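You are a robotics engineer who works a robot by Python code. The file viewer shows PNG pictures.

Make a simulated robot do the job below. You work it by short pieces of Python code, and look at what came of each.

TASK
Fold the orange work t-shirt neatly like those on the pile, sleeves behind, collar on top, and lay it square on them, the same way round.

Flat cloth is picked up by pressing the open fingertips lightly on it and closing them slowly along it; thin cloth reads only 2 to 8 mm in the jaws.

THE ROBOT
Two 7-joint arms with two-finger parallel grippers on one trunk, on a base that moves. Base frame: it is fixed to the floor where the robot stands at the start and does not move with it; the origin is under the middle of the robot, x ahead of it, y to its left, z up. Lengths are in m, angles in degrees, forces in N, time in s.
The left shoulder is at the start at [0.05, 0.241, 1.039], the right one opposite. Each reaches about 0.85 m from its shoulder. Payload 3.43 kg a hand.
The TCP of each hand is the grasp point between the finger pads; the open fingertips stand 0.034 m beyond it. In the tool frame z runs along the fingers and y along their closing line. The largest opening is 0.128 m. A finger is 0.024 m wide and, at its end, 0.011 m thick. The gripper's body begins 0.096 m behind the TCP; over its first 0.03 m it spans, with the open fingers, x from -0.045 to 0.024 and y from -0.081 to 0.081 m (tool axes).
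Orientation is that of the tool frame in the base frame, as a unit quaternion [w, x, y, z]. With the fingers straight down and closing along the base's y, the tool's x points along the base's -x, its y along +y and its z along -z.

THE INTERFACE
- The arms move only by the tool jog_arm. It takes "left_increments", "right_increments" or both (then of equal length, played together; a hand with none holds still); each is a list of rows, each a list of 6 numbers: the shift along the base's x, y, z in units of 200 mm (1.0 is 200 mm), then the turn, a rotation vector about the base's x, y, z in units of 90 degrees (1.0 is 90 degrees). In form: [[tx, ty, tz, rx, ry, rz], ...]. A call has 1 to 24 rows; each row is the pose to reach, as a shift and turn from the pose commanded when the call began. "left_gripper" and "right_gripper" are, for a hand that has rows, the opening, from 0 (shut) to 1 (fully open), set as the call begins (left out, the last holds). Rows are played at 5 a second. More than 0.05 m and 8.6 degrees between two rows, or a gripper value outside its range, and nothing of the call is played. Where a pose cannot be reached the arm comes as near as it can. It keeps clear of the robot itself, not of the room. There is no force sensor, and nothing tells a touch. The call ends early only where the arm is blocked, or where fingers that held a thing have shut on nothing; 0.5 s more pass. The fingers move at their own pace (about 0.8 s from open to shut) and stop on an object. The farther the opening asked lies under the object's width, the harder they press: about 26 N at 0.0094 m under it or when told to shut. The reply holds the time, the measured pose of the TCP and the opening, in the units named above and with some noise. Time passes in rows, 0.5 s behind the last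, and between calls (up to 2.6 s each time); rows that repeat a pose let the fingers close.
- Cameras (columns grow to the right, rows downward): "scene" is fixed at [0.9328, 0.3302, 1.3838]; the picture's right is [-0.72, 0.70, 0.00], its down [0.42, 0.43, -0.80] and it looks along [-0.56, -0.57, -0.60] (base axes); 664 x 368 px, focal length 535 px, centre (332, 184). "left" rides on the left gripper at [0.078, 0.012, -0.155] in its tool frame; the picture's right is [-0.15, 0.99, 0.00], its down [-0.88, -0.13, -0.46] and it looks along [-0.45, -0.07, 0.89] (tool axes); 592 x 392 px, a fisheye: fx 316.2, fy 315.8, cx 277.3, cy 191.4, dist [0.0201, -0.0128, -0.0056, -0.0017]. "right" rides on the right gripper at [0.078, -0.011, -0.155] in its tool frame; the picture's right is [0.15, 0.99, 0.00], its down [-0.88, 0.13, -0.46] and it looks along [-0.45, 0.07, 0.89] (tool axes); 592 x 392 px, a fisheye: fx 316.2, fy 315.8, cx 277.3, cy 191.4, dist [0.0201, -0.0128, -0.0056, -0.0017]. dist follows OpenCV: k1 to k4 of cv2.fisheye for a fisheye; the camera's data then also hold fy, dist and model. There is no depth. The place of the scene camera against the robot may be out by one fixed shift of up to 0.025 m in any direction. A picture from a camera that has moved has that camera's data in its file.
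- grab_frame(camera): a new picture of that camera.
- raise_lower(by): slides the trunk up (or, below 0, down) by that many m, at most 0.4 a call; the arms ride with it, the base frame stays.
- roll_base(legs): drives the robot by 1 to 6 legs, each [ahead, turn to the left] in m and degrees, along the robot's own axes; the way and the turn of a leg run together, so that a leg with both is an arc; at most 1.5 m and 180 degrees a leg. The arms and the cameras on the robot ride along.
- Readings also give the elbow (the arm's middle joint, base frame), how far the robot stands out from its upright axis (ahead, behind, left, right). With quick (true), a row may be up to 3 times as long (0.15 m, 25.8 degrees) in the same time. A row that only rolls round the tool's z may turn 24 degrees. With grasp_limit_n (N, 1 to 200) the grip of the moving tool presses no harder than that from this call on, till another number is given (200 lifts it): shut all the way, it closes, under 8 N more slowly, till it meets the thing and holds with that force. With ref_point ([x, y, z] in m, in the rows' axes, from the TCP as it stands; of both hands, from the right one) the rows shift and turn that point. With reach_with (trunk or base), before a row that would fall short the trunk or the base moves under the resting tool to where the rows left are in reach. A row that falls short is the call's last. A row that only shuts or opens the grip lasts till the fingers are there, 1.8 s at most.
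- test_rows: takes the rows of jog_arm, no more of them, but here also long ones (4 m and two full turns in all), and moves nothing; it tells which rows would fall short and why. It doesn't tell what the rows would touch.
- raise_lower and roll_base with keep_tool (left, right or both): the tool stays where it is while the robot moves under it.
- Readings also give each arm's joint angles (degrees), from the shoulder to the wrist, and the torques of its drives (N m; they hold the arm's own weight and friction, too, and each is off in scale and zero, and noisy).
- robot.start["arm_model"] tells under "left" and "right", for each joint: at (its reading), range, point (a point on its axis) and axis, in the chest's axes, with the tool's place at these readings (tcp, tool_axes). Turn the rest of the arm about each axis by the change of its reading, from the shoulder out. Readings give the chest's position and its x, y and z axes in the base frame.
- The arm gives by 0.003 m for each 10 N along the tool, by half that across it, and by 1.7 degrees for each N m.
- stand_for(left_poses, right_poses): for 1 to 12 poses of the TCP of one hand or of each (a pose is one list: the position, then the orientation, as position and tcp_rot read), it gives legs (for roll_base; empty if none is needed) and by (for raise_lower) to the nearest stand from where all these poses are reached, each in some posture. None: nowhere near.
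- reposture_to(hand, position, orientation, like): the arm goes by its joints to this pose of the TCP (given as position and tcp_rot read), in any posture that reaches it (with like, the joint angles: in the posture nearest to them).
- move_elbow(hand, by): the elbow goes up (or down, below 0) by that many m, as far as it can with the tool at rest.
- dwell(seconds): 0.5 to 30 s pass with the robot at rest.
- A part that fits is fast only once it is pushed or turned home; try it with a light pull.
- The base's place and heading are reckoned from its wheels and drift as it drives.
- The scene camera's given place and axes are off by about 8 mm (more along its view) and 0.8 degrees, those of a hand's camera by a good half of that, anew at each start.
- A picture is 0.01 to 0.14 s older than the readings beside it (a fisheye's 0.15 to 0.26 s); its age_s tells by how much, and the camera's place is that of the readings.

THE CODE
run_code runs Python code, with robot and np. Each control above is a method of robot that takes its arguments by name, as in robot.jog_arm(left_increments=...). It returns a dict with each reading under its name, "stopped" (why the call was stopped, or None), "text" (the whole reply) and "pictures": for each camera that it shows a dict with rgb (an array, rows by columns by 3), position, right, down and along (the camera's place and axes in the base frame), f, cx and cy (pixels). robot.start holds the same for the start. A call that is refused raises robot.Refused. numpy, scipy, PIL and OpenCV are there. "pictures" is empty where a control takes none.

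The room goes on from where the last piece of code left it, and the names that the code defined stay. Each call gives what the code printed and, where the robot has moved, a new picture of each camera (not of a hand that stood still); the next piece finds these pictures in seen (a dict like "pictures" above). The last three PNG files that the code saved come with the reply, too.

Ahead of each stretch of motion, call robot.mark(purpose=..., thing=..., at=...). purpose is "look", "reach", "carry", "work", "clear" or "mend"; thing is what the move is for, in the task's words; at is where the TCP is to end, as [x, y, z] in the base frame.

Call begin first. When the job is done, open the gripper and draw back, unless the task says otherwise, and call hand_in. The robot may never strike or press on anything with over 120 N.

Request:
begin()

```text
The code runs in /workdir/runs/start0.
t: 0.0
left_position: [0.4281, 0.1024, 1.0807]
left_tcp_rot: [0.0, 0.0, 1.0, -0.001]
left_gripper_width: 0.1278
left_joint angles: [140.8, 20.8, -112.0, 81.2, -43.9, 97.3, -126.0]
left_joint torques: [10.26, 0.24, 4.01, -4.11, -0.05, 0.07, -0.04]
left_elbow: [0.243, 0.334, 1.264]
right_position: [0.3096, -0.2074, 1.0749]
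right_tcp_rot: [-0.002, 0.001, 1.0, 0.001]
right_gripper_width: 0.1278
right_joint angles: [-20.1, 135.0, 60.5, 111.2, -39.0, 98.1, -123.0]
right_joint torques: [8.95, 3.44, 2.48, -5.52, -0.01, 0.01, -0.06]
right_elbow: [0.139, -0.448, 1.253]
trunk travel left (down, up): [-0.21, 0.191]
robot x, y, heading: [-0.0026, 0.0019, 0.1]
stands out: [0.48, 0.28, 0.4, 0.52]
chest position: [-0.0, 0.0, 1.039]
chest axes: [[1.0, 0.0, 0.0], [0.0, 1.0, 0.0], [0.0, 0.0, 1.0]]
at 0 s; pictures: scene, right, left
```

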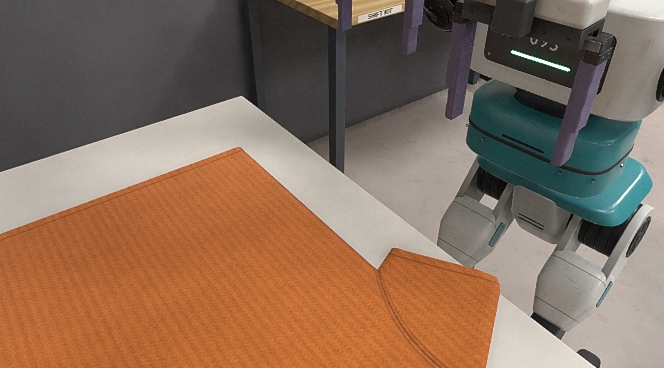

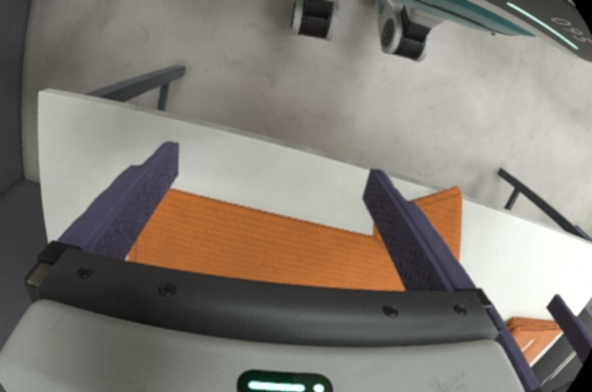

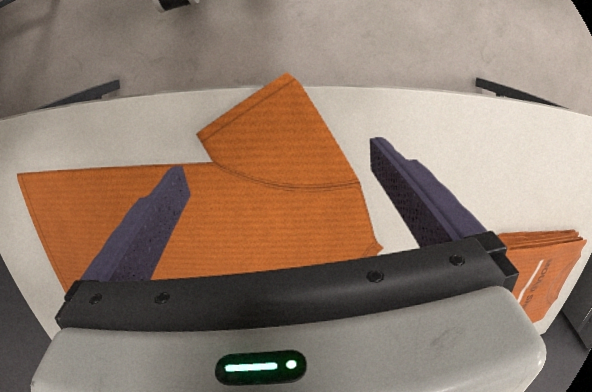

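```python
import numpy as np, cv2, json
from PIL import Image
s=robot.start
for k,v in s.items():
    if k not in('pictures',): print(k, v)
for c,p in s['pictures'].items():
    print(c,{k:v for k,v in p.items() if k!='rgb'})
    Image.fromarray(p['rgb']).resize((p['rgb'].shape[1]*2,p['rgb'].shape[0]*2),Image.LANCZOS).save(f'{c}0.png')
```

```text
stopped None
text t: 0.0
left_position: [0.4281, 0.1024, 1.0807]
left_tcp_rot: [0.0, 0.0, 1.0, -0.001]
left_gripper_width: 0.1278
left_joint angles: [140.8, 20.8, -112.0, 81.2, -43.9, 97.3, -126.0]
left_joint torques: [10.26, 0.24, 4.01, -4.11, -0.05, 0.07, -0.04]
left_elbow: [0.243, 0.334, 1.264]
right_position: [0.3096, -0.2074, 1.0749]
right_tcp_rot: [-0.002, 0.001, 1.0, 0.001]
right_gripper_width: 0.1278
right_joint angles: [-20.1, 135.0, 60.5, 111.2, -39.0, 98.1, -123.0]
right_joint torques: [8.95, 3.44, 2.48, -5.52, -0.01, 0.01, -0.06]
right_elbow: [0.139, -0.448, 1.253]
trunk travel left (down, up): [-0.21, 0.191]
robot x, y, heading: [-0.0026, 0.0019, 0.1]
stands out: [0.48, 0.28, 0.4, 0.52]
chest position: [-0.0, 0.0, 1.039]
chest axes: [[1.0, 0.0, 0.0], [0.0, 1.0, 0.0], [0.0, 0.0, 1.0]]
t 0.0
left_position [0.4281, 0.1024, 1.0807]
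left_tcp_rot [0.0, 0.0, 1.0, -0.001]
left_gripper_width 0.1278
left_joint angles [140.8, 20.8, -112.0, 81.2, -43.9, 97.3, -126.0]
left_joint torques [10.26, 0.24, 4.01, -4.11, -0.05, 0.07, -0.04]
left_elbow [0.243, 0.334, 1.264]
right_position [0.3096, -0.2074, 1.0749]
right_tcp_rot [-0.002, 0.001, 1.0, 0.001]
right_gripper_width 0.1278
right_joint angles [-20.1, 135.0, 60.5, 111.2, -39.0, 98.1, -123.0]
right_joint torques [8.95, 3.44, 2.48, -5.52, -0.01, 0.01, -0.06]
right_elbow [0.139, -0.448, 1.253]
trunk travel left (down, up) [-0.21, 0.191]
robot x, y, heading [-0.0026, 0.0019, 0.1]
stands out [0.48, 0.28, 0.4, 0.52]
chest position [-0.0, 0.0, 1.039]
chest axes [[1.0, 0.0, 0.0], [0.0, 1.0, 0.0], [0.0, 0.0, 1.0]]
arm_model {'left': {'at': [140.81, 20.81, -112.03, 81.25, -43.93, 97.28, -125.97], 'range': [[-66.0, 170.0], [-23.0, 147.0], [-147.0, 147.0], [2.0, 144.0], [-164.0, 164.0], [-115.0, 115.0], [-172.0, 172.0]], 'point': [[0.05, 0.1767, 0.0], [0.05, 0.2411, 0.0], [0.1049, 0.2742, 0.0674], [0.2431, 0.334, 0.225], [0.3092, 0.2666, 0.2515], [0.4281, 0.1029, 0.2777], [0.4281, 0.1028, 0.2227]], 'axis': [[0.0, -1.0, 0.0], [-0.7751, 0.0, 0.6319], [-0.5906, -0.3553, -0.7245], [0.6343, 0.3506, -0.689], [-0.5829, 0.8023, -0.1284], [0.8091, 0.5876, -0.0014], [0.0001, 0.0022, 1.0]], 'slides': [False, False, False, False, False, False, False], 'tcp': [0.4281, 0.1024, 0.0417], 'tool_axes': [[-1.0, -0.0002, 0.0001], [-0.0002, 1.0, -0.0022], [-0.0001, -0.0022, -1.0]]}, 'right': {'at': [-20.07, 135.03, 60.49, 111.16, -39.0, 98.12, -122.98], 'range': [[-66.0, 170.0], [-23.0, 147.0], [-147.0, 147.0], [2.0, 144.0], [-164.0, 164.0], [-115.0, 115.0], [-172.0, 172.0]], 'point': [[0.05, -0.1768, 0.0], [0.05, -0.2412, 0.0], [0.0726, -0.3069, 0.0618], [0.1387, -0.4479, 0.2142], [0.2, -0.377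, 0.2431], [0.3103, -0.2079, 0.2719], [0.3102, -0.2078, 0.2169]], 'axis': [[0.0, -1.0, 0.0], [-0.9393, 0.0, 0.3431], [0.2427, -0.7067, 0.6645], [-0.698, 0.3485, 0.6256], [0.5407, 0.8293, 0.1413], [-0.838, 0.5457, 0.0034], [-0.0028, 0.0019, -1.0]], 'slides': [False, False, False, False, False, False, False], 'tcp': [0.3096, -0.2074, 0.0359], 'tool_axes': [[-1.0, 0.0017, 0.0028], [0.0017, 1.0, 0.0019], [-0.0028, 0.0019, -1.0]]}}
scene {'position': array([0.9328, 0.3302, 1.3838]), 'right': array([-0.7157,  0.6984,  0.    ]), 'down': array([ 0.4163,  0.4266, -0.8029]), 'along': array([-0.5608, -0.5747, -0.5961]), 'f': 535.4, 'cx': 332.0, 'cy': 184.0, 'age_s': 0.059}
right {'position': array([ 0.2315, -0.2188,  1.2308]), 'right': array([-0.143 ,  0.9897,  0.0023]), 'down': array([0.8825, 0.1265, 0.453 ]), 'along': array([ 0.448 ,  0.0669, -0.8916]), 'f': 316.2, 'cx': 277.3, 'cy': 191.4, 'fy': 315.8, 'dist': array([ 0.0201, -0.0128, -0.0056, -0.0017]), 'model': 'fisheye', 'age_s': 0.213}
left {'position': array([0.3495, 0.1137, 1.2354]), 'right': array([ 0.148 ,  0.989 , -0.0024]), 'down': array([ 0.8807, -0.1307,  0.4553]), 'along': array([ 0.45  , -0.0696, -0.8903]), 'f': 316.2, 'cx': 277.3, 'cy': 191.4, 'fy': 315.8, 'dist': array([ 0.0201, -0.0128, -0.0056, -0.0017]), 'model': 'fisheye', 'age_s': 0.153}
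at 0 s; pictures: scene0.png, right0.png, left0.png
```

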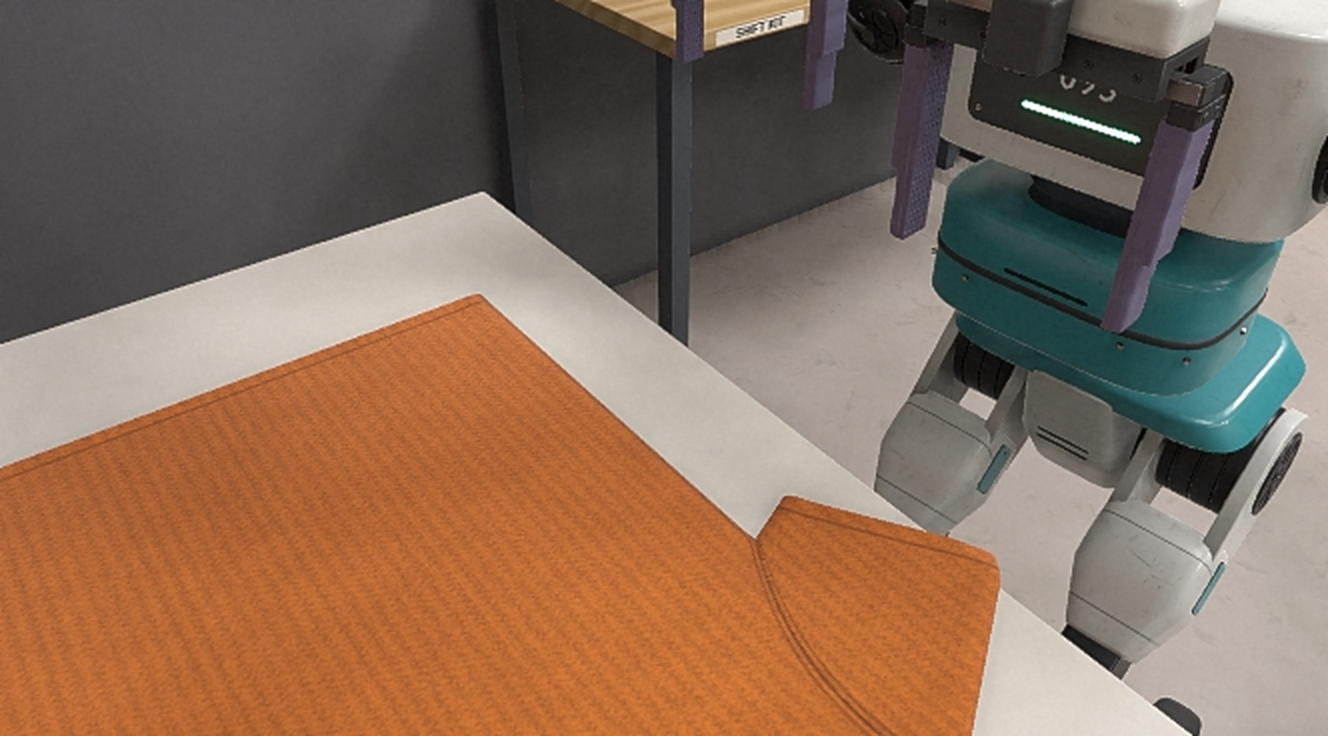

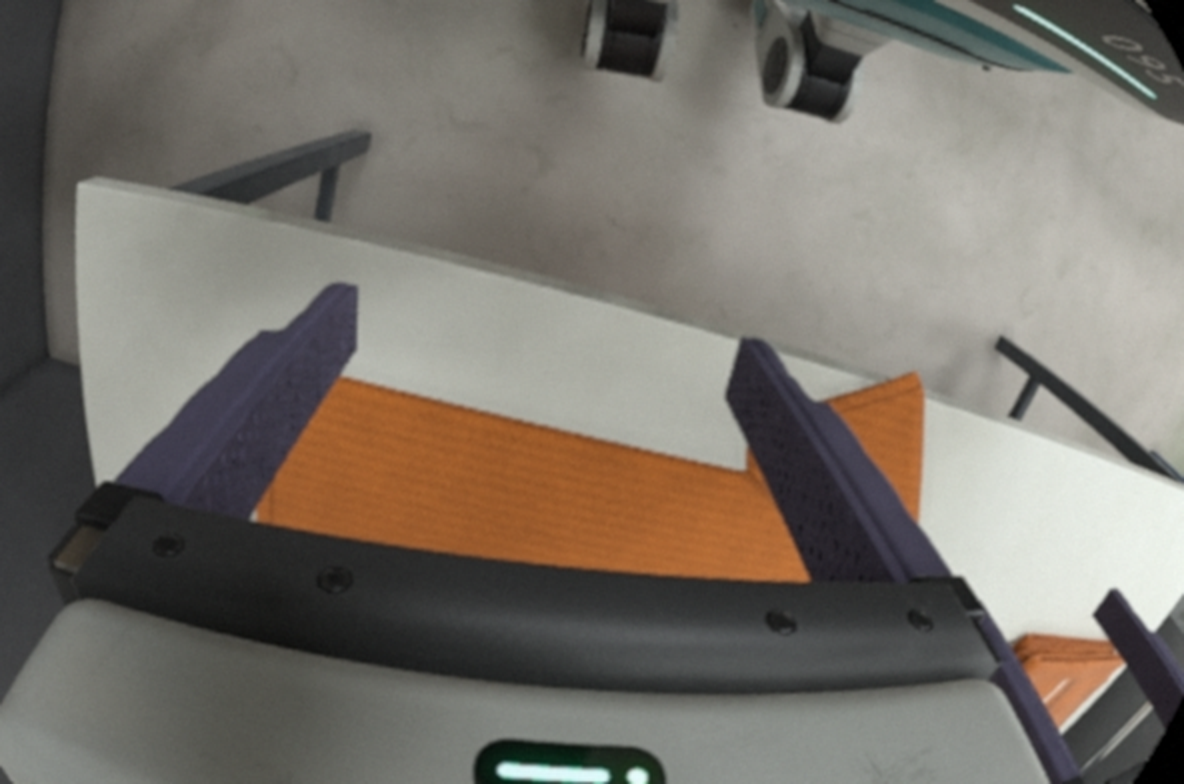

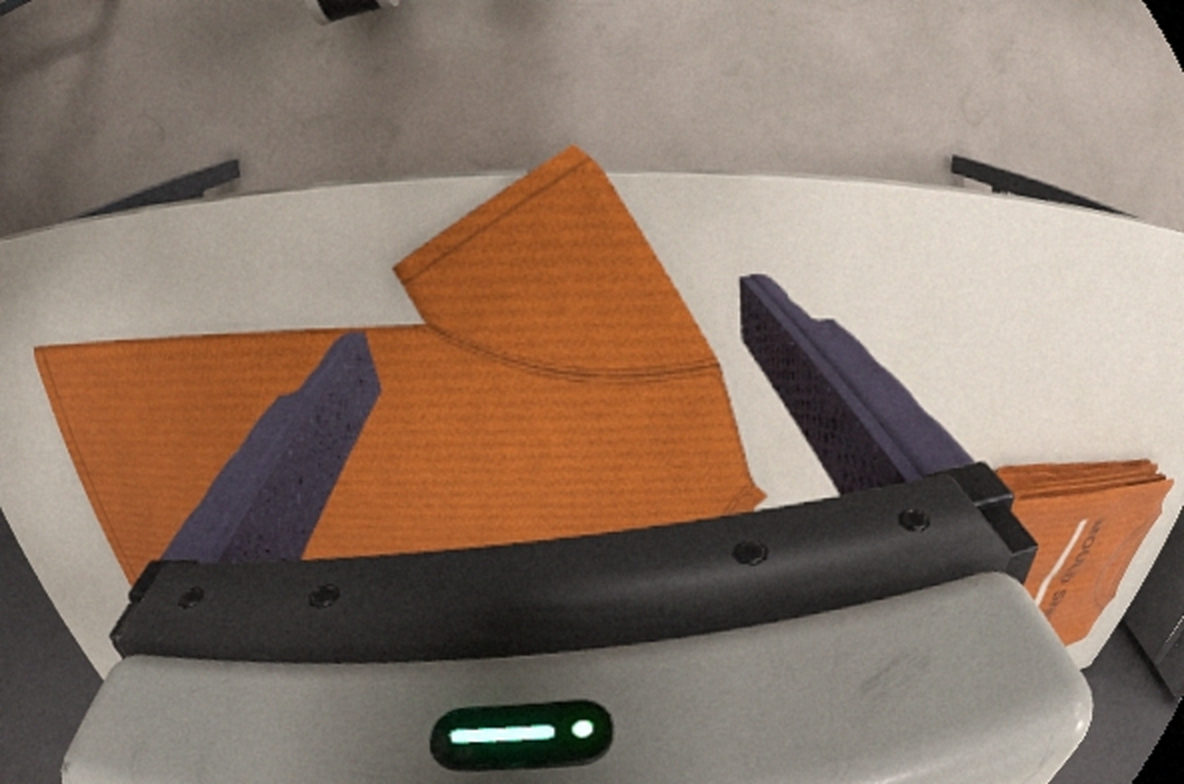

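```python
def ray(p,u,v):
    if p.get('model')=='fisheye':
        K=np.array([[p['f'],0,p['cx']],[0,p['fy'],p['cy']],[0,0,1.]])
        x=(u-p['cx'])/p['f']; y=(v-p['cy'])/p['fy']
        td=np.hypot(x,y); k=p['dist']; th=td
        for _ in range(30):
            th=td/(1+k[0]*th**2+k[1]*th**4+k[2]*th**6+k[3]*th**8)
        s_=np.sin(th)/max(td,1e-9)
        d=np.array([x*s_,y*s_,np.cos(th)])
    else:
        d=np.array([(u-p['cx'])/p['f'],(v-p['cy'])/p['f'],1.])
    w=d[0]*np.array(p['right'])+d[1]*np.array(p['down'])+d[2]*np.array(p['along'])
    return np.array(p['position']),w/np.linalg.norm(w)
def proj(p,P):
    P=np.asarray(P,float); D=P-np.array(p['position'])
    x=D@np.array(p['right']); y=D@np.array(p['down']); z=D@np.array(p['along'])
    if p.get('model')=='fisheye':
        r=np.hypot(x,y); th=np.arctan2(r,z); k=p['dist']
        td=th*(1+k[0]*th**2+k[1]*th**4+k[2]*th**6+k[3]*th**8)
        td=np.where(th>1.35,10,td)
        s_=td/np.maximum(r,1e-9)
        return p['cx']+p['f']*x*s_, p['cy']+p['fy']*y*s_
    z=np.where(z>0.01,z,1e-6)
    return p['cx']+p['f']*x/z, p['cy']+p['f']*y/z
def onz(p,u,v,z):
    o,d=ray(p,u,v); return o+d*(z-o[2])/d[2]
def tri(obs):
    A=np.zeros((3,3)); b=np.zeros(3); R=[]
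    for p,u,v in obs:
        o,d=ray(p,u,v); M=np.eye(3)-np.outer(d,d); A+=M; b+=M@o; R.append((o,M))
    X=np.linalg.solve(A,b)
    return X.round(4),[round(float(np.linalg.norm(M@(X-o))),4) for o,M in R]
P0=s['pictures']
S,L,R_=P0['scene'],P0['left'],P0['right']
print('hem corner',tri([(S,240,147),(L,17.5,174.5)]))
print('armpit',tri([(S,377.5,269.5),(L,213,162),(R_,373.5,235.5)]), tri([(L,213,162),(R_,373.5,235.5)]))
print('cuff low',tri([(S,393.5,248),(L,196.5,134)]))
print('cuff up',tri([(L,287.5,72.5),(R_,458.5,186)]))
print('table corner',tri([(S,242,96),(R_,39,92)]))
```

```text
hem corner (array([ 0.4557, -0.4024,  0.8237]), [0.0106, 0.0106])
armpit (array([ 0.5006, -0.0137,  0.8146]), [0.0066, 0.0092, 0.0042]) (array([ 0.5088, -0.0098,  0.7971]), [0.0014, 0.0014])
cuff low (array([ 0.4548, -0.0207,  0.8259]), [0.0059, 0.0059])
cuff up (array([0.3947, 0.1197, 0.7961]), [0.001, 0.001])
table corner (array([ 0.3201, -0.5822,  0.8236]), [0.0044, 0.0044])
at 0 s; pictures: none, as the robot has not moved
```

```python
def ortho(p,z,xr=(0.25,1.35),yr=(-0.7,1.1),res=0.0015,grid=0.1,name=None):
    # picture: up=+x, left=+y
    xs=np.arange(xr[1],xr[0],-res); ys=np.arange(yr[1],yr[0],-res)
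    X,Y=np.meshgrid(xs,ys,indexing='ij')
    P=np.stack([X,Y,np.full_like(X,z)],-1)
    u,v=proj(p,P)
    im=cv2.remap(p['rgb'],u.astype(np.float32),v.astype(np.float32),cv2.INTER_CUBIC,borderValue=(0,0,0))
    if grid:
        ov=im.copy()
        for x in np.arange(np.ceil(xr[0]/grid)*grid,xr[1],grid):
            r=int(round((xr[1]-x)/res)); cv2.line(ov,(0,r),(im.shape[1],r),(0,255,255),1)
        for y in np.arange(np.ceil(yr[0]/grid)*grid,yr[1],grid):
            c=int(round((yr[1]-y)/res)); cv2.line(ov,(c,0),(c,im.shape[0]),(0,255,255),1)
        im=cv2.addWeighted(ov,0.3,im,0.7,0)
        for x in np.arange(np.ceil(xr[0]/grid)*grid,xr[1],grid):
            r=int(round((xr[1]-x)/res)); cv2.putText(im,f'{x:.2f}',(2,r-2),0,0.4,(0,255,255),1)
        for y in np.arange(np.ceil(yr[0]/grid)*grid,yr[1],grid):
            c=int(round((yr[1]-y)/res)); cv2.putText(im,f'{y:.2f}',(c+2,12),0,0.4,(0,255,255),1)
    if name: Image.fromarray(im).save(name)
    return im
ortho(L,0.797,name='oL.png');ortho(R_,0.797,name='oR.png');ortho(S,0.797,name='oS.png')
```

```text
at 0 s; pictures: oL.png, oR.png, oS.png
```

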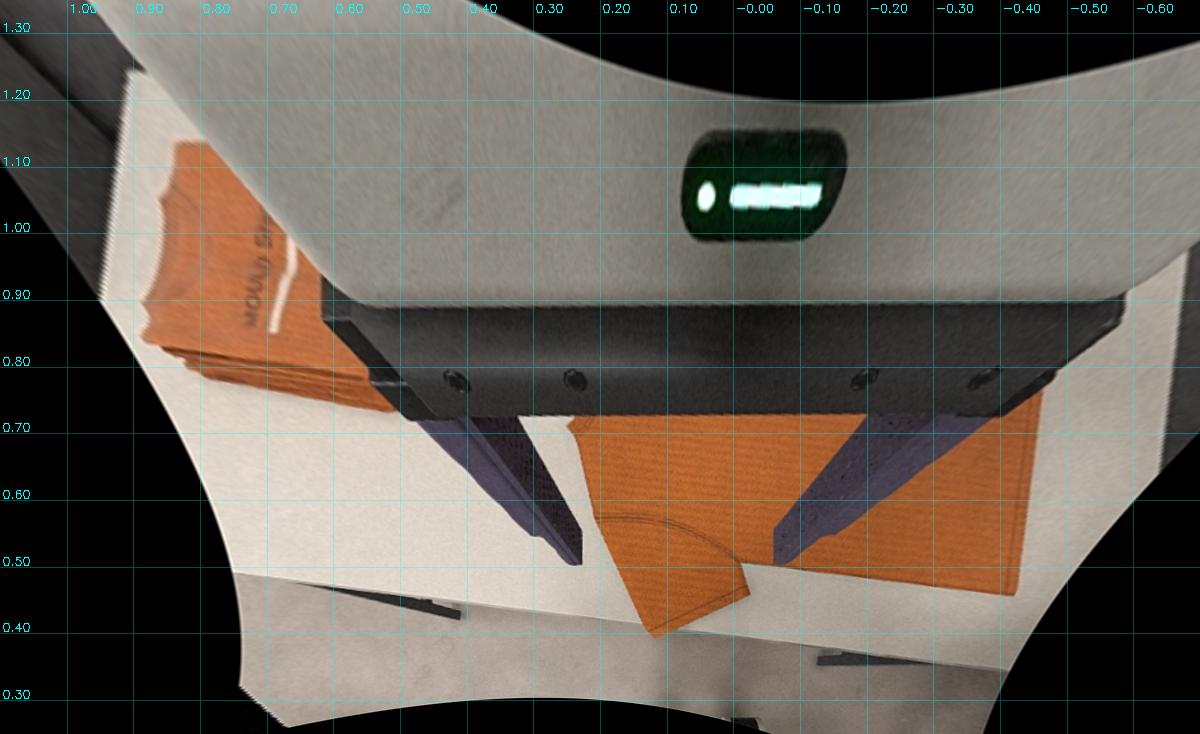

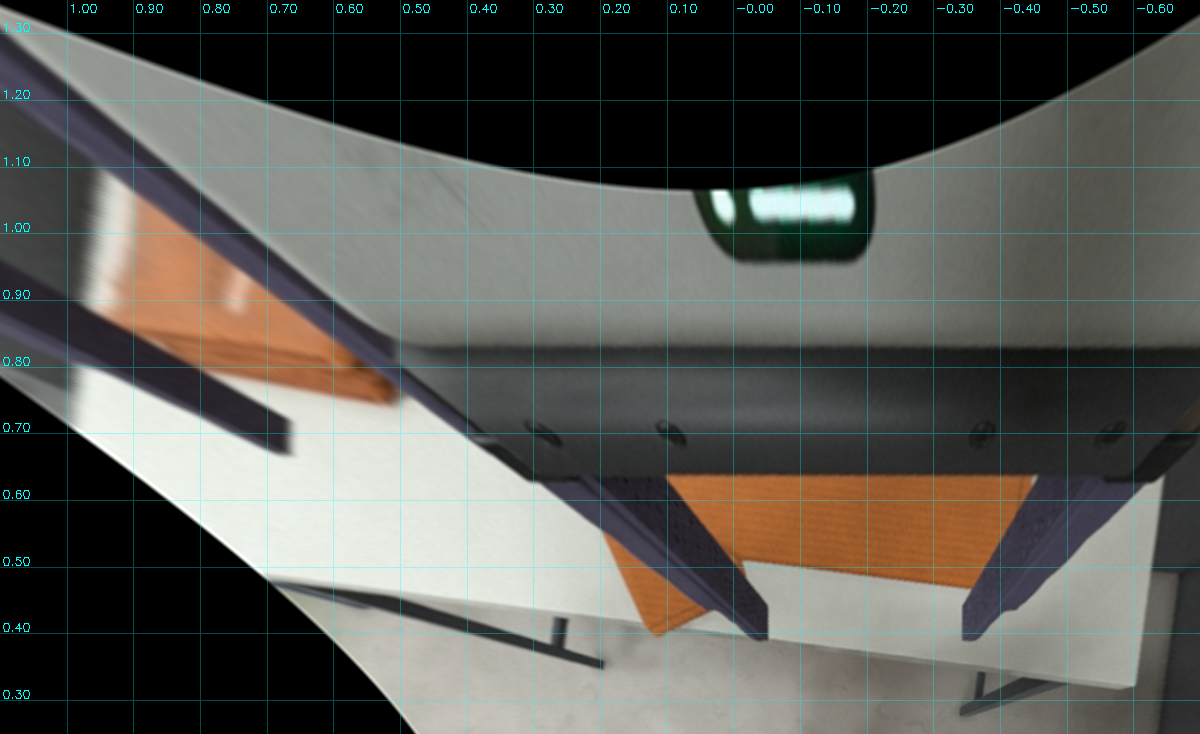

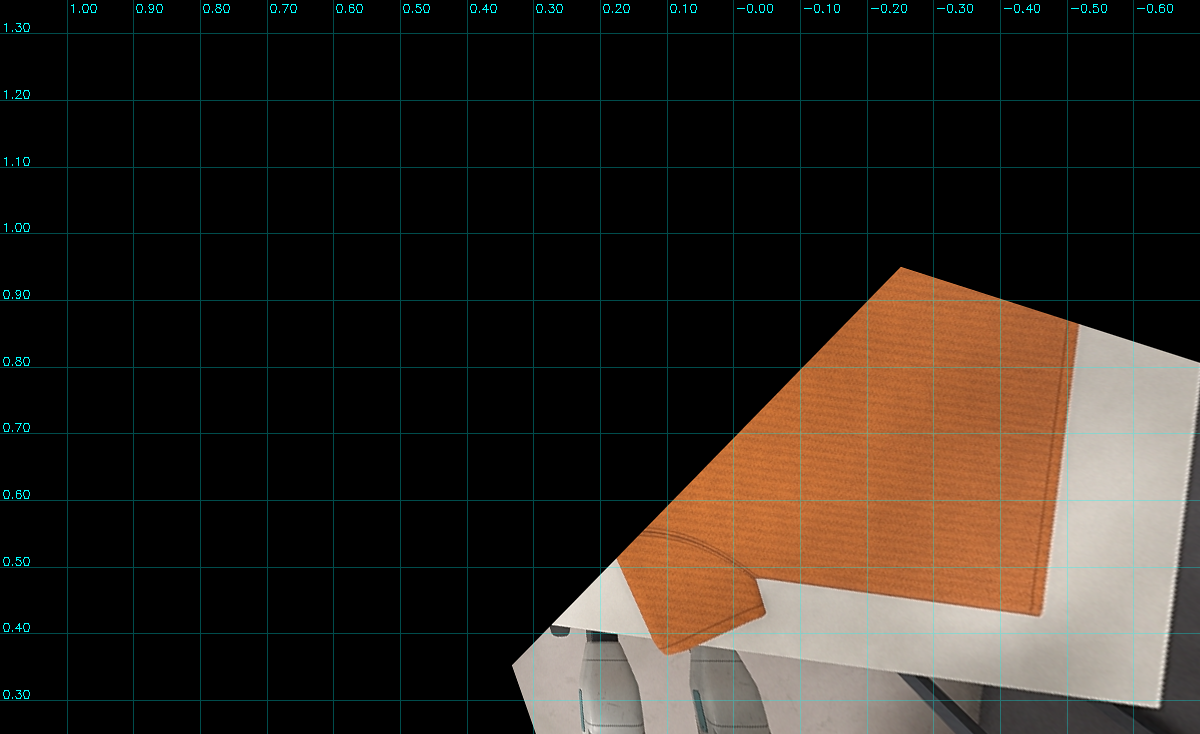

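```python
def grab(c,n=4):
    ps=[]
    for i in range(n):
        r=robot.grab_frame(camera=c)
        ps.append(r['pictures'][c])
    p=dict(ps[-1]); p['rgb']=np.mean([q['rgb'].astype(np.float32) for q in ps],0).round().astype(np.uint8)
    p['position']=np.mean([q['position'] for q in ps],0)
    return p
def crop(p,x0,y0,x1,y1,k,name,tick=10):
    im=cv2.resize(p['rgb'][y0:y1,x0:x1],None,fx=k,fy=k,interpolation=cv2.INTER_CUBIC).copy()
    for x in range((x0//tick+1)*tick,x1,tick):
        c=int((x-x0+.5)*k); cv2.line(im,(c,0),(c,6),(0,255,255),1)
        if x%(2*tick)==0: cv2.putText(im,str(x),(c-10,18),0,0.35,(0,255,255),1)
    for y in range((y0//tick+1)*tick,y1,tick):
        c=int((y-y0+.5)*k); cv2.line(im,(0,c),(6,c),(0,255,255),1)
        if y%(2*tick)==0: cv2.putText(im,str(y),(8,c+4),0,0.35,(0,255,255),1)
    if name: Image.fromarray(im).save(name)
    return im
r=robot.grab_frame(camera='scene'); print(r['text'])
S=grab('scene');L=grab('left');R_=grab('right')
crop(S,320,0,664,220,4,'a.png'); crop(L,470,200,592,350,7,'b.png'); crop(R_,260,0,592,130,4,'c.png')
print('wall',onz(S,305,143,0),onz(S,440,92,0))
```

```text
taken
wall [-0.50787177 -1.33307764  0.        ] [-1.41324427 -1.20157481  0.        ]
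at 0 s; pictures: a.png, b.png, c.png
```

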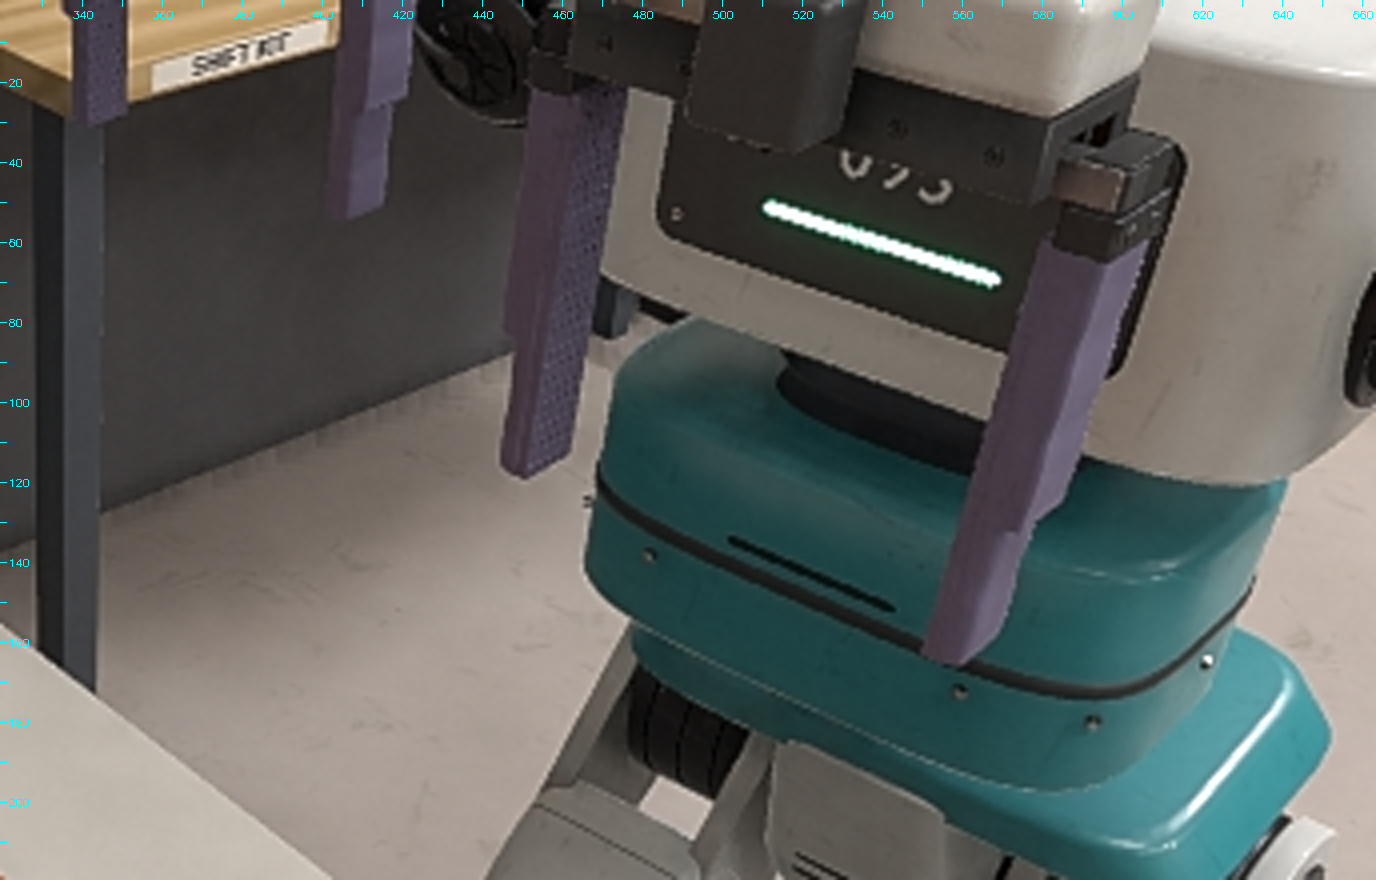

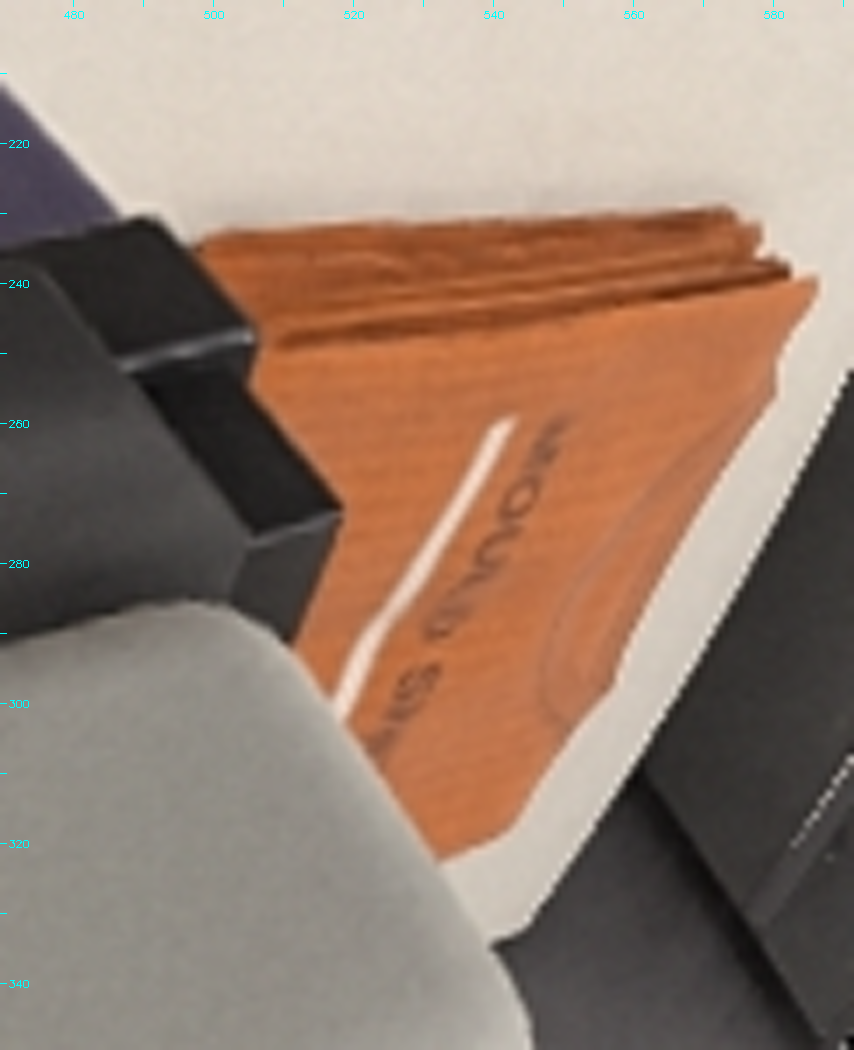

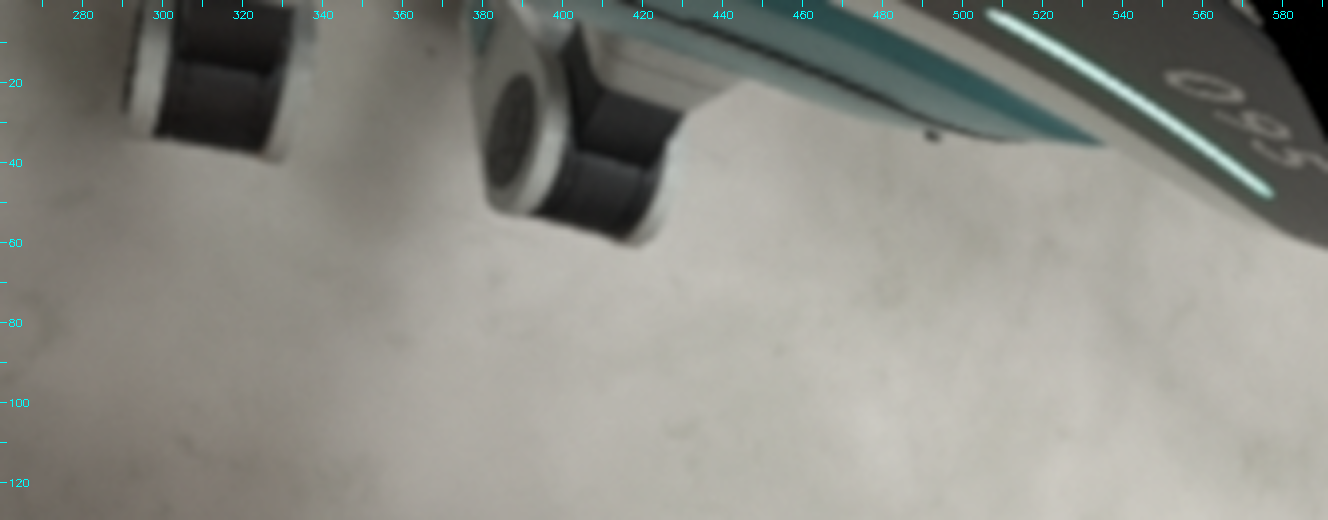

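```python
from scipy.optimize import least_squares
from scipy.spatial.transform import Rotation as Rot
def adj(p,x):
    q=dict(p); Rm=Rot.from_rotvec(x[3:6]).as_matrix()
    q['position']=np.array(p['position'])+x[:3]
    for k in('right','down','along'): q[k]=Rm@np.array(p[k])
    return q
crop(L,0,50,330,200,4,'a.png'); crop(S,200,80,530,300,4,'b.png'); crop(R_,20,70,480,260,3,'c.png')
print('led',tri([(S,510,51),(R_,506,2.5)]),tri([(S,569,69.5),(R_,577,48)]))
```

```text
led (array([ 0.1559, -0.0614,  1.0365]), [0.0066, 0.0066]) (array([0.1537, 0.0378, 1.0344]), [0.0076, 0.0076])
at 0 s; pictures: a.png, b.png, c.png
```

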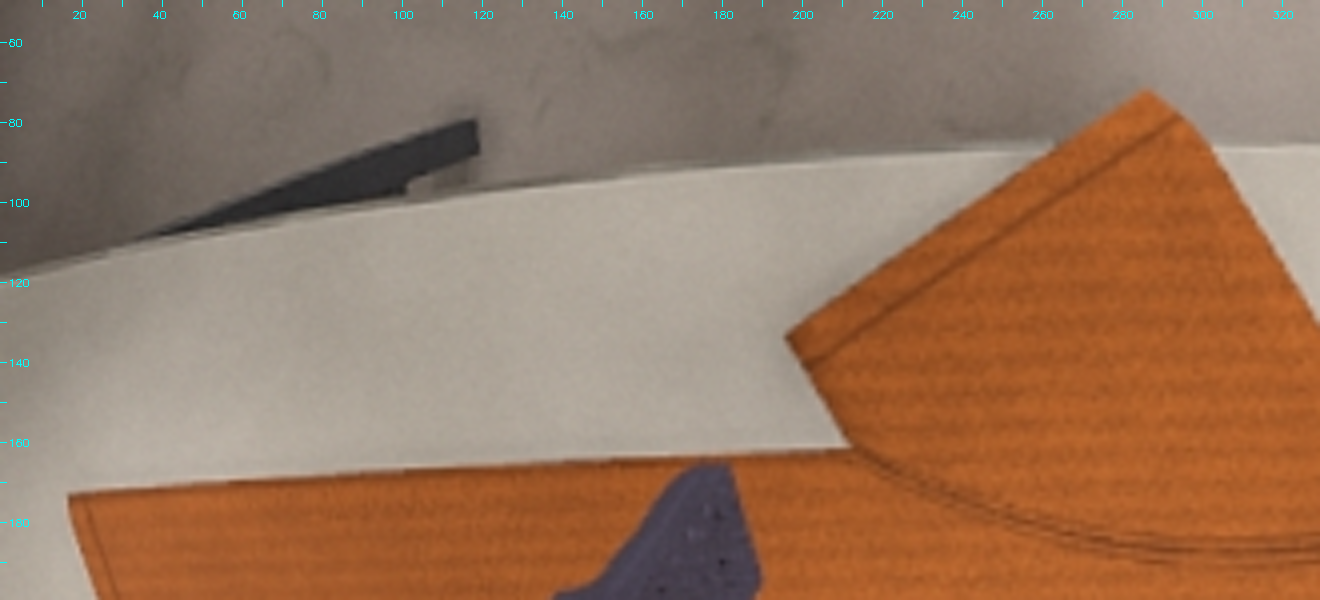

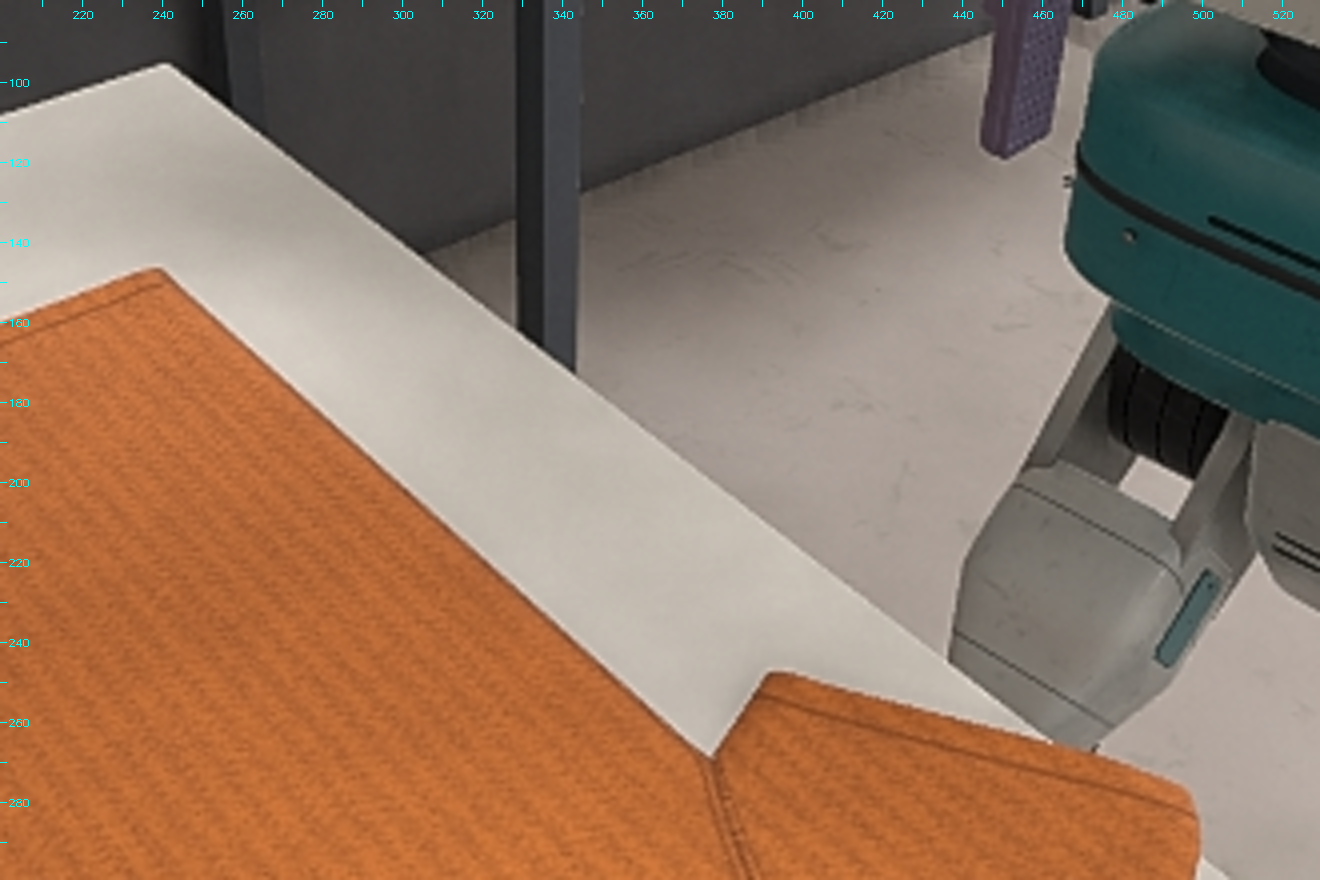

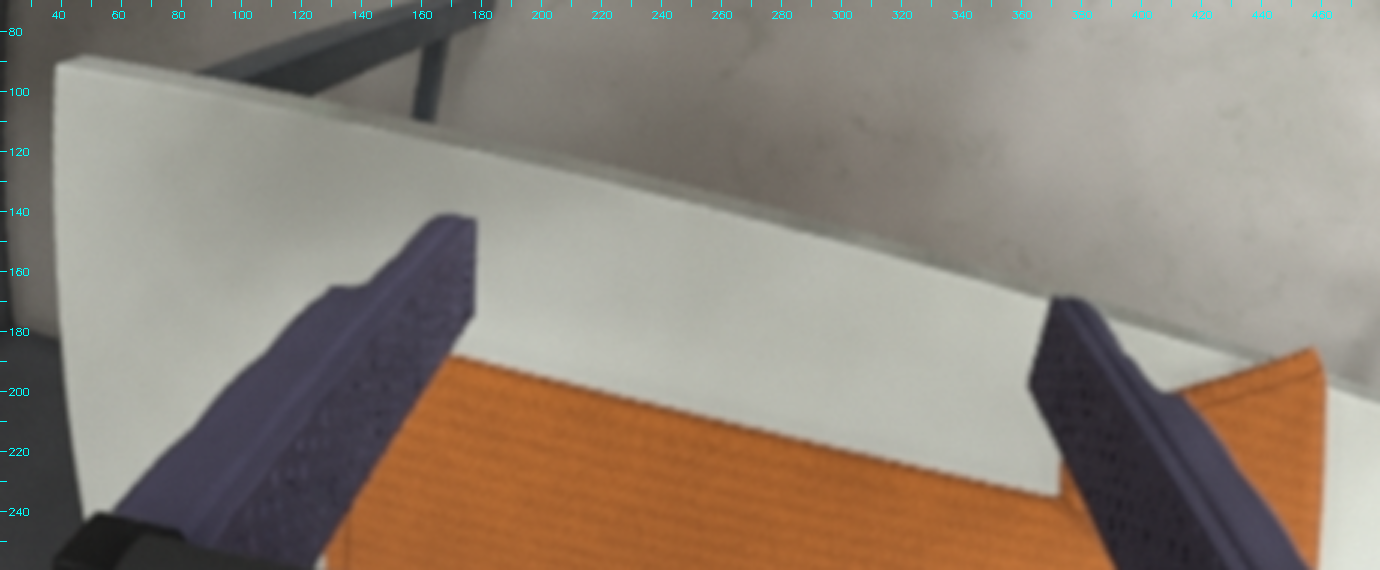

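```python
def Q2R(q): return Rot.from_quat([q[1],q[2],q[3],q[0]]).as_matrix()
def R2Q(Rm):
    q=Rot.from_matrix(Rm).as_quat(); return [float(q[3]),float(q[0]),float(q[1]),float(q[2])]
def adjc(p,x):  # correction in the camera's own axes
    q=dict(p); C=np.stack([p['right'],p['down'],p['along']],1)
    q['position']=np.array(p['position'])+C@x[:3]
    C2=C@Rot.from_rotvec(x[3:6]).as_matrix()
    q['right'],q['down'],q['along']=C2[:,0],C2[:,1],C2[:,2]
    return q
def tool(h,v,st=s): return np.array(st[h+'_position'])+Q2R(st[h+'_tcp_rot'])@np.array(v)
known=[('S',tool('left',[-.011,-.064,.034]),(450,119)),('S',tool('left',[.011,-.064,.034]),(461.5,113)),
('S',tool('left',[-.011,.064,.034]),(550,163.5)),
('S',tool('right',[-.011,-.064,.034]),(341,30.5)),('S',tool('right',[.011,-.064,.034]),(351,27.5)),('S',tool('right',[-.011,.064,.034]),(401.5,53)),
('R',tool('right',[.011,-.064,.034]),(178,142.5)),('R',tool('right',[-.011,-.064,.034]),(178,174)),('R',tool('right',[.011,.064,.034]),(370,168.5)),('R',tool('right',[-.011,.064,.034]),(362.5,197)),
('L',tool('left',[.011,-.064,.034]),(181.5,165.5)),('L',tool('left',[-.011,-.064,.034]),(190,196)),('L',tool('left',[.011,.064,.034]),(370.5,138.5)),('L',tool('left',[-.011,.064,.034]),(370.5,168))]
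cams={'S':S,'L':L,'R':R_}
for c,P,uv in known: print(c,np.round(proj(cams[c],P),1),uv)
pts=[({'S':(239.5,146),'L':(17,172.7)},0.003),({'S':(377,269),'L':(212,161.3),'R':(372.7,235)},0.003),({'S':(392,247.3),'L':(195.5,133.3)},0.003),
({'S':(498.5,283.5),'L':(294.5,78),'R':(461,192)},None),({'S':(241,95),'R':(39.3,91)},0.0),({'S':(510,51),'R':(506,2.5)},None),({'S':(569,69.5),'R':(577,48)},None)]
X0=[tri([(cams[c],*uv) for c,uv in o.items()])[0] for o,_ in pts]
def res(x):
    cc={c:adjc(cams[c],x[6*i:6*i+6]) for i,c in enumerate('SLR')}
    r=[x[0:3]/0.015,x[3:6]/np.radians(.6),x[6:9]/.003,x[9:12]/np.radians(.35),x[12:15]/.003,x[15:18]/np.radians(.35)]
    for c,P,uv in known: r.append((np.array(proj(cc[c],P))-uv)/1.5)
    for i,(o,dz) in enumerate(pts):
        P=x[19+3*i:22+3*i]
        for c,uv in o.items(): r.append((np.array(proj(cc[c],P))-uv)/0.8)
        if dz is not None: r.append([(P[2]-x[18]-dz)/0.0015])
    return np.concatenate(r)
sol=least_squares(res,np.concatenate([np.zeros(18),[0.8],np.ravel(X0)]))
x=sol.x; print(x[:18].reshape(3,6).round(4),x[18],x[19:].reshape(-1,3).round(4),sol.cost)
print(np.sqrt(np.diag(np.linalg.inv(sol.jac.T@sol.jac)))[18])
CAL={'scene':x[0:6],'left':x[6:12],'right':x[12:18]}
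```

```text
S [456.  134.7] (450, 119)
S [466.5 128.1] (461.5, 113)
S [555.6 179.6] (550, 163.5)
S [342.9  42.5] (341, 30.5)
S [352.1  39. ] (351, 27.5)
S [402.2  65.4] (401.5, 53)
R [181.1 139.1] (178, 142.5)
R [180.3 170.1] (178, 174)
R [374.2 165.7] (370, 168.5)
R [365.8 194.5] (362.5, 197)
L [180.9 166.6] (181.5, 165.5)
L [189.4 195.6] (190, 196)
L [374.8 139.5] (370.5, 138.5)
L [375.6 170.6] (370.5, 168)
[[ 0.01    0.0119 -0.0026 -0.0098 -0.0081  0.0009]
 [ 0.002   0.0014 -0.0048  0.0021 -0.003   0.0028]
 [ 0.0016 -0.0016 -0.0022  0.0012  0.0035 -0.    ]] 0.7985868129140822 [[ 0.4526 -0.4188  0.8015]
 [ 0.5042 -0.0096  0.8012]
 [ 0.4557 -0.0233  0.8024]
 [ 0.401   0.1301  0.8008]
 [ 0.3191 -0.5962  0.7983]
 [ 0.1507 -0.0517  1.0194]
 [ 0.15    0.0494  1.0204]] 9.168130360257528
0.0025505810670233085
at 0 s; pictures: none, as the robot has not moved
```

```python
Sc,Lc,Rc=adjc(S,CAL['scene']),adjc(L,CAL['left']),adjc(R_,CAL['right'])
ZT=0.799
E=[onz(Sc,241,95,ZT),onz(Sc,306,143,ZT),onz(Sc,462,264.5,ZT),onz(Sc,594,366,ZT),onz(Lc,30,111.5,ZT),onz(Lc,150,94,ZT),onz(Lc,250,86,ZT),onz(Lc,325,86,ZT),onz(Lc,591,116,ZT)]
E=np.array(E); print(E.round(3)); m,b=np.polyfit(E[:,1],E[:,0],1); print(np.degrees(np.arctan(m)),b)
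TH=-np.arctan(m); O=np.array([m*-0.596+b,-0.596,0])
RT=Rot.from_euler('z',TH).as_matrix()
def T(P): return (np.asarray(P)-O)@RT      # base -> table frame (u,v,z)
def B(P): return np.asarray(P)@RT.T+O
for n,uv in dict(hem=(17,172.7),hem2=(66,291),armpit=(212,161.3),cufflow=(195.5,133.3),tip=(286.5,72),shoulder=(360,182),neck=(383,247.5)).items():
    print(n,T(onz(Lc,*uv,0.802)).round(3))
print('hem far seen',T(onz(Sc,0,234,0.802)).round(3))
print('base',T([-0.0026,0.0019,0]))
for z in (0.825,0.835,0.845):
  print(z,[T(onz(Lc,*uv,z))[:2].round(3) for uv in [(586.5,239),(580.5,255),(557,297),(542,319),(506,249.5),(542,259.5)]])
print('pile foot',T(onz(Lc,574,229,0.801)).round(3),T(onz(Lc,498,233.5,0.801)).round(3),'far table corner',T(onz(Lc,544,333,ZT)).round(3))
crop(R_,490,290,592,392,8,'a.png')
def orthoT(p,z,ur=(-0.15,0.9),vr=(-0.05,1.7),res=0.0015,grid=0.1,name=None):
    q=dict(p); q['position']=T(p['position'])
    for k in('right','down','along'): q[k]=np.asarray(p[k])@RT
    return ortho(q,z,ur,vr,res,grid,name)
orthoT(Lc,0.802,name='oL.png');orthoT(Sc,0.802,name='oS.png')
```

```text
[[ 0.321 -0.595  0.799]
 [ 0.349 -0.34   0.799]
 [ 0.405  0.071  0.799]
 [ 0.433  0.285  0.799]
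 [ 0.351 -0.323  0.799]
 [ 0.385 -0.08   0.799]
 [ 0.403  0.068  0.799]
 [ 0.418  0.17   0.799]
 [ 0.494  0.755  0.799]]
7.428019141976505 0.3952388385899542
hem [0.11  0.195 0.802]
hem2 [0.417 0.195 0.802]
armpit [0.109 0.606 0.802]
cufflow [0.064 0.585 0.802]
tip [-0.02   0.72   0.802]
shoulder [0.148 0.833 0.802]
neck [0.279 0.89  0.802]
hem far seen [0.539 0.19  0.802]
base [-0.39474583  0.55149516  0.        ]
0.825 [array([0.303, 1.488]), array([0.355, 1.496]), array([0.503, 1.489]), array([0.592, 1.479]), array([0.293, 1.166]), array([0.34 , 1.311])]
0.835 [array([0.294, 1.469]), array([0.345, 1.477]), array([0.489, 1.47 ]), array([0.576, 1.461]), array([0.284, 1.155]), array([0.33 , 1.296])]
0.845 [array([0.285, 1.45 ]), array([0.335, 1.458]), array([0.476, 1.451]), array([0.561, 1.442]), array([0.276, 1.144]), array([0.32 , 1.282])]
pile foot [0.282 1.435 0.801] [0.268 1.149 0.801] far table corner [0.731 1.61  0.799]
at 0 s; pictures: a.png, oL.png, oS.png
```

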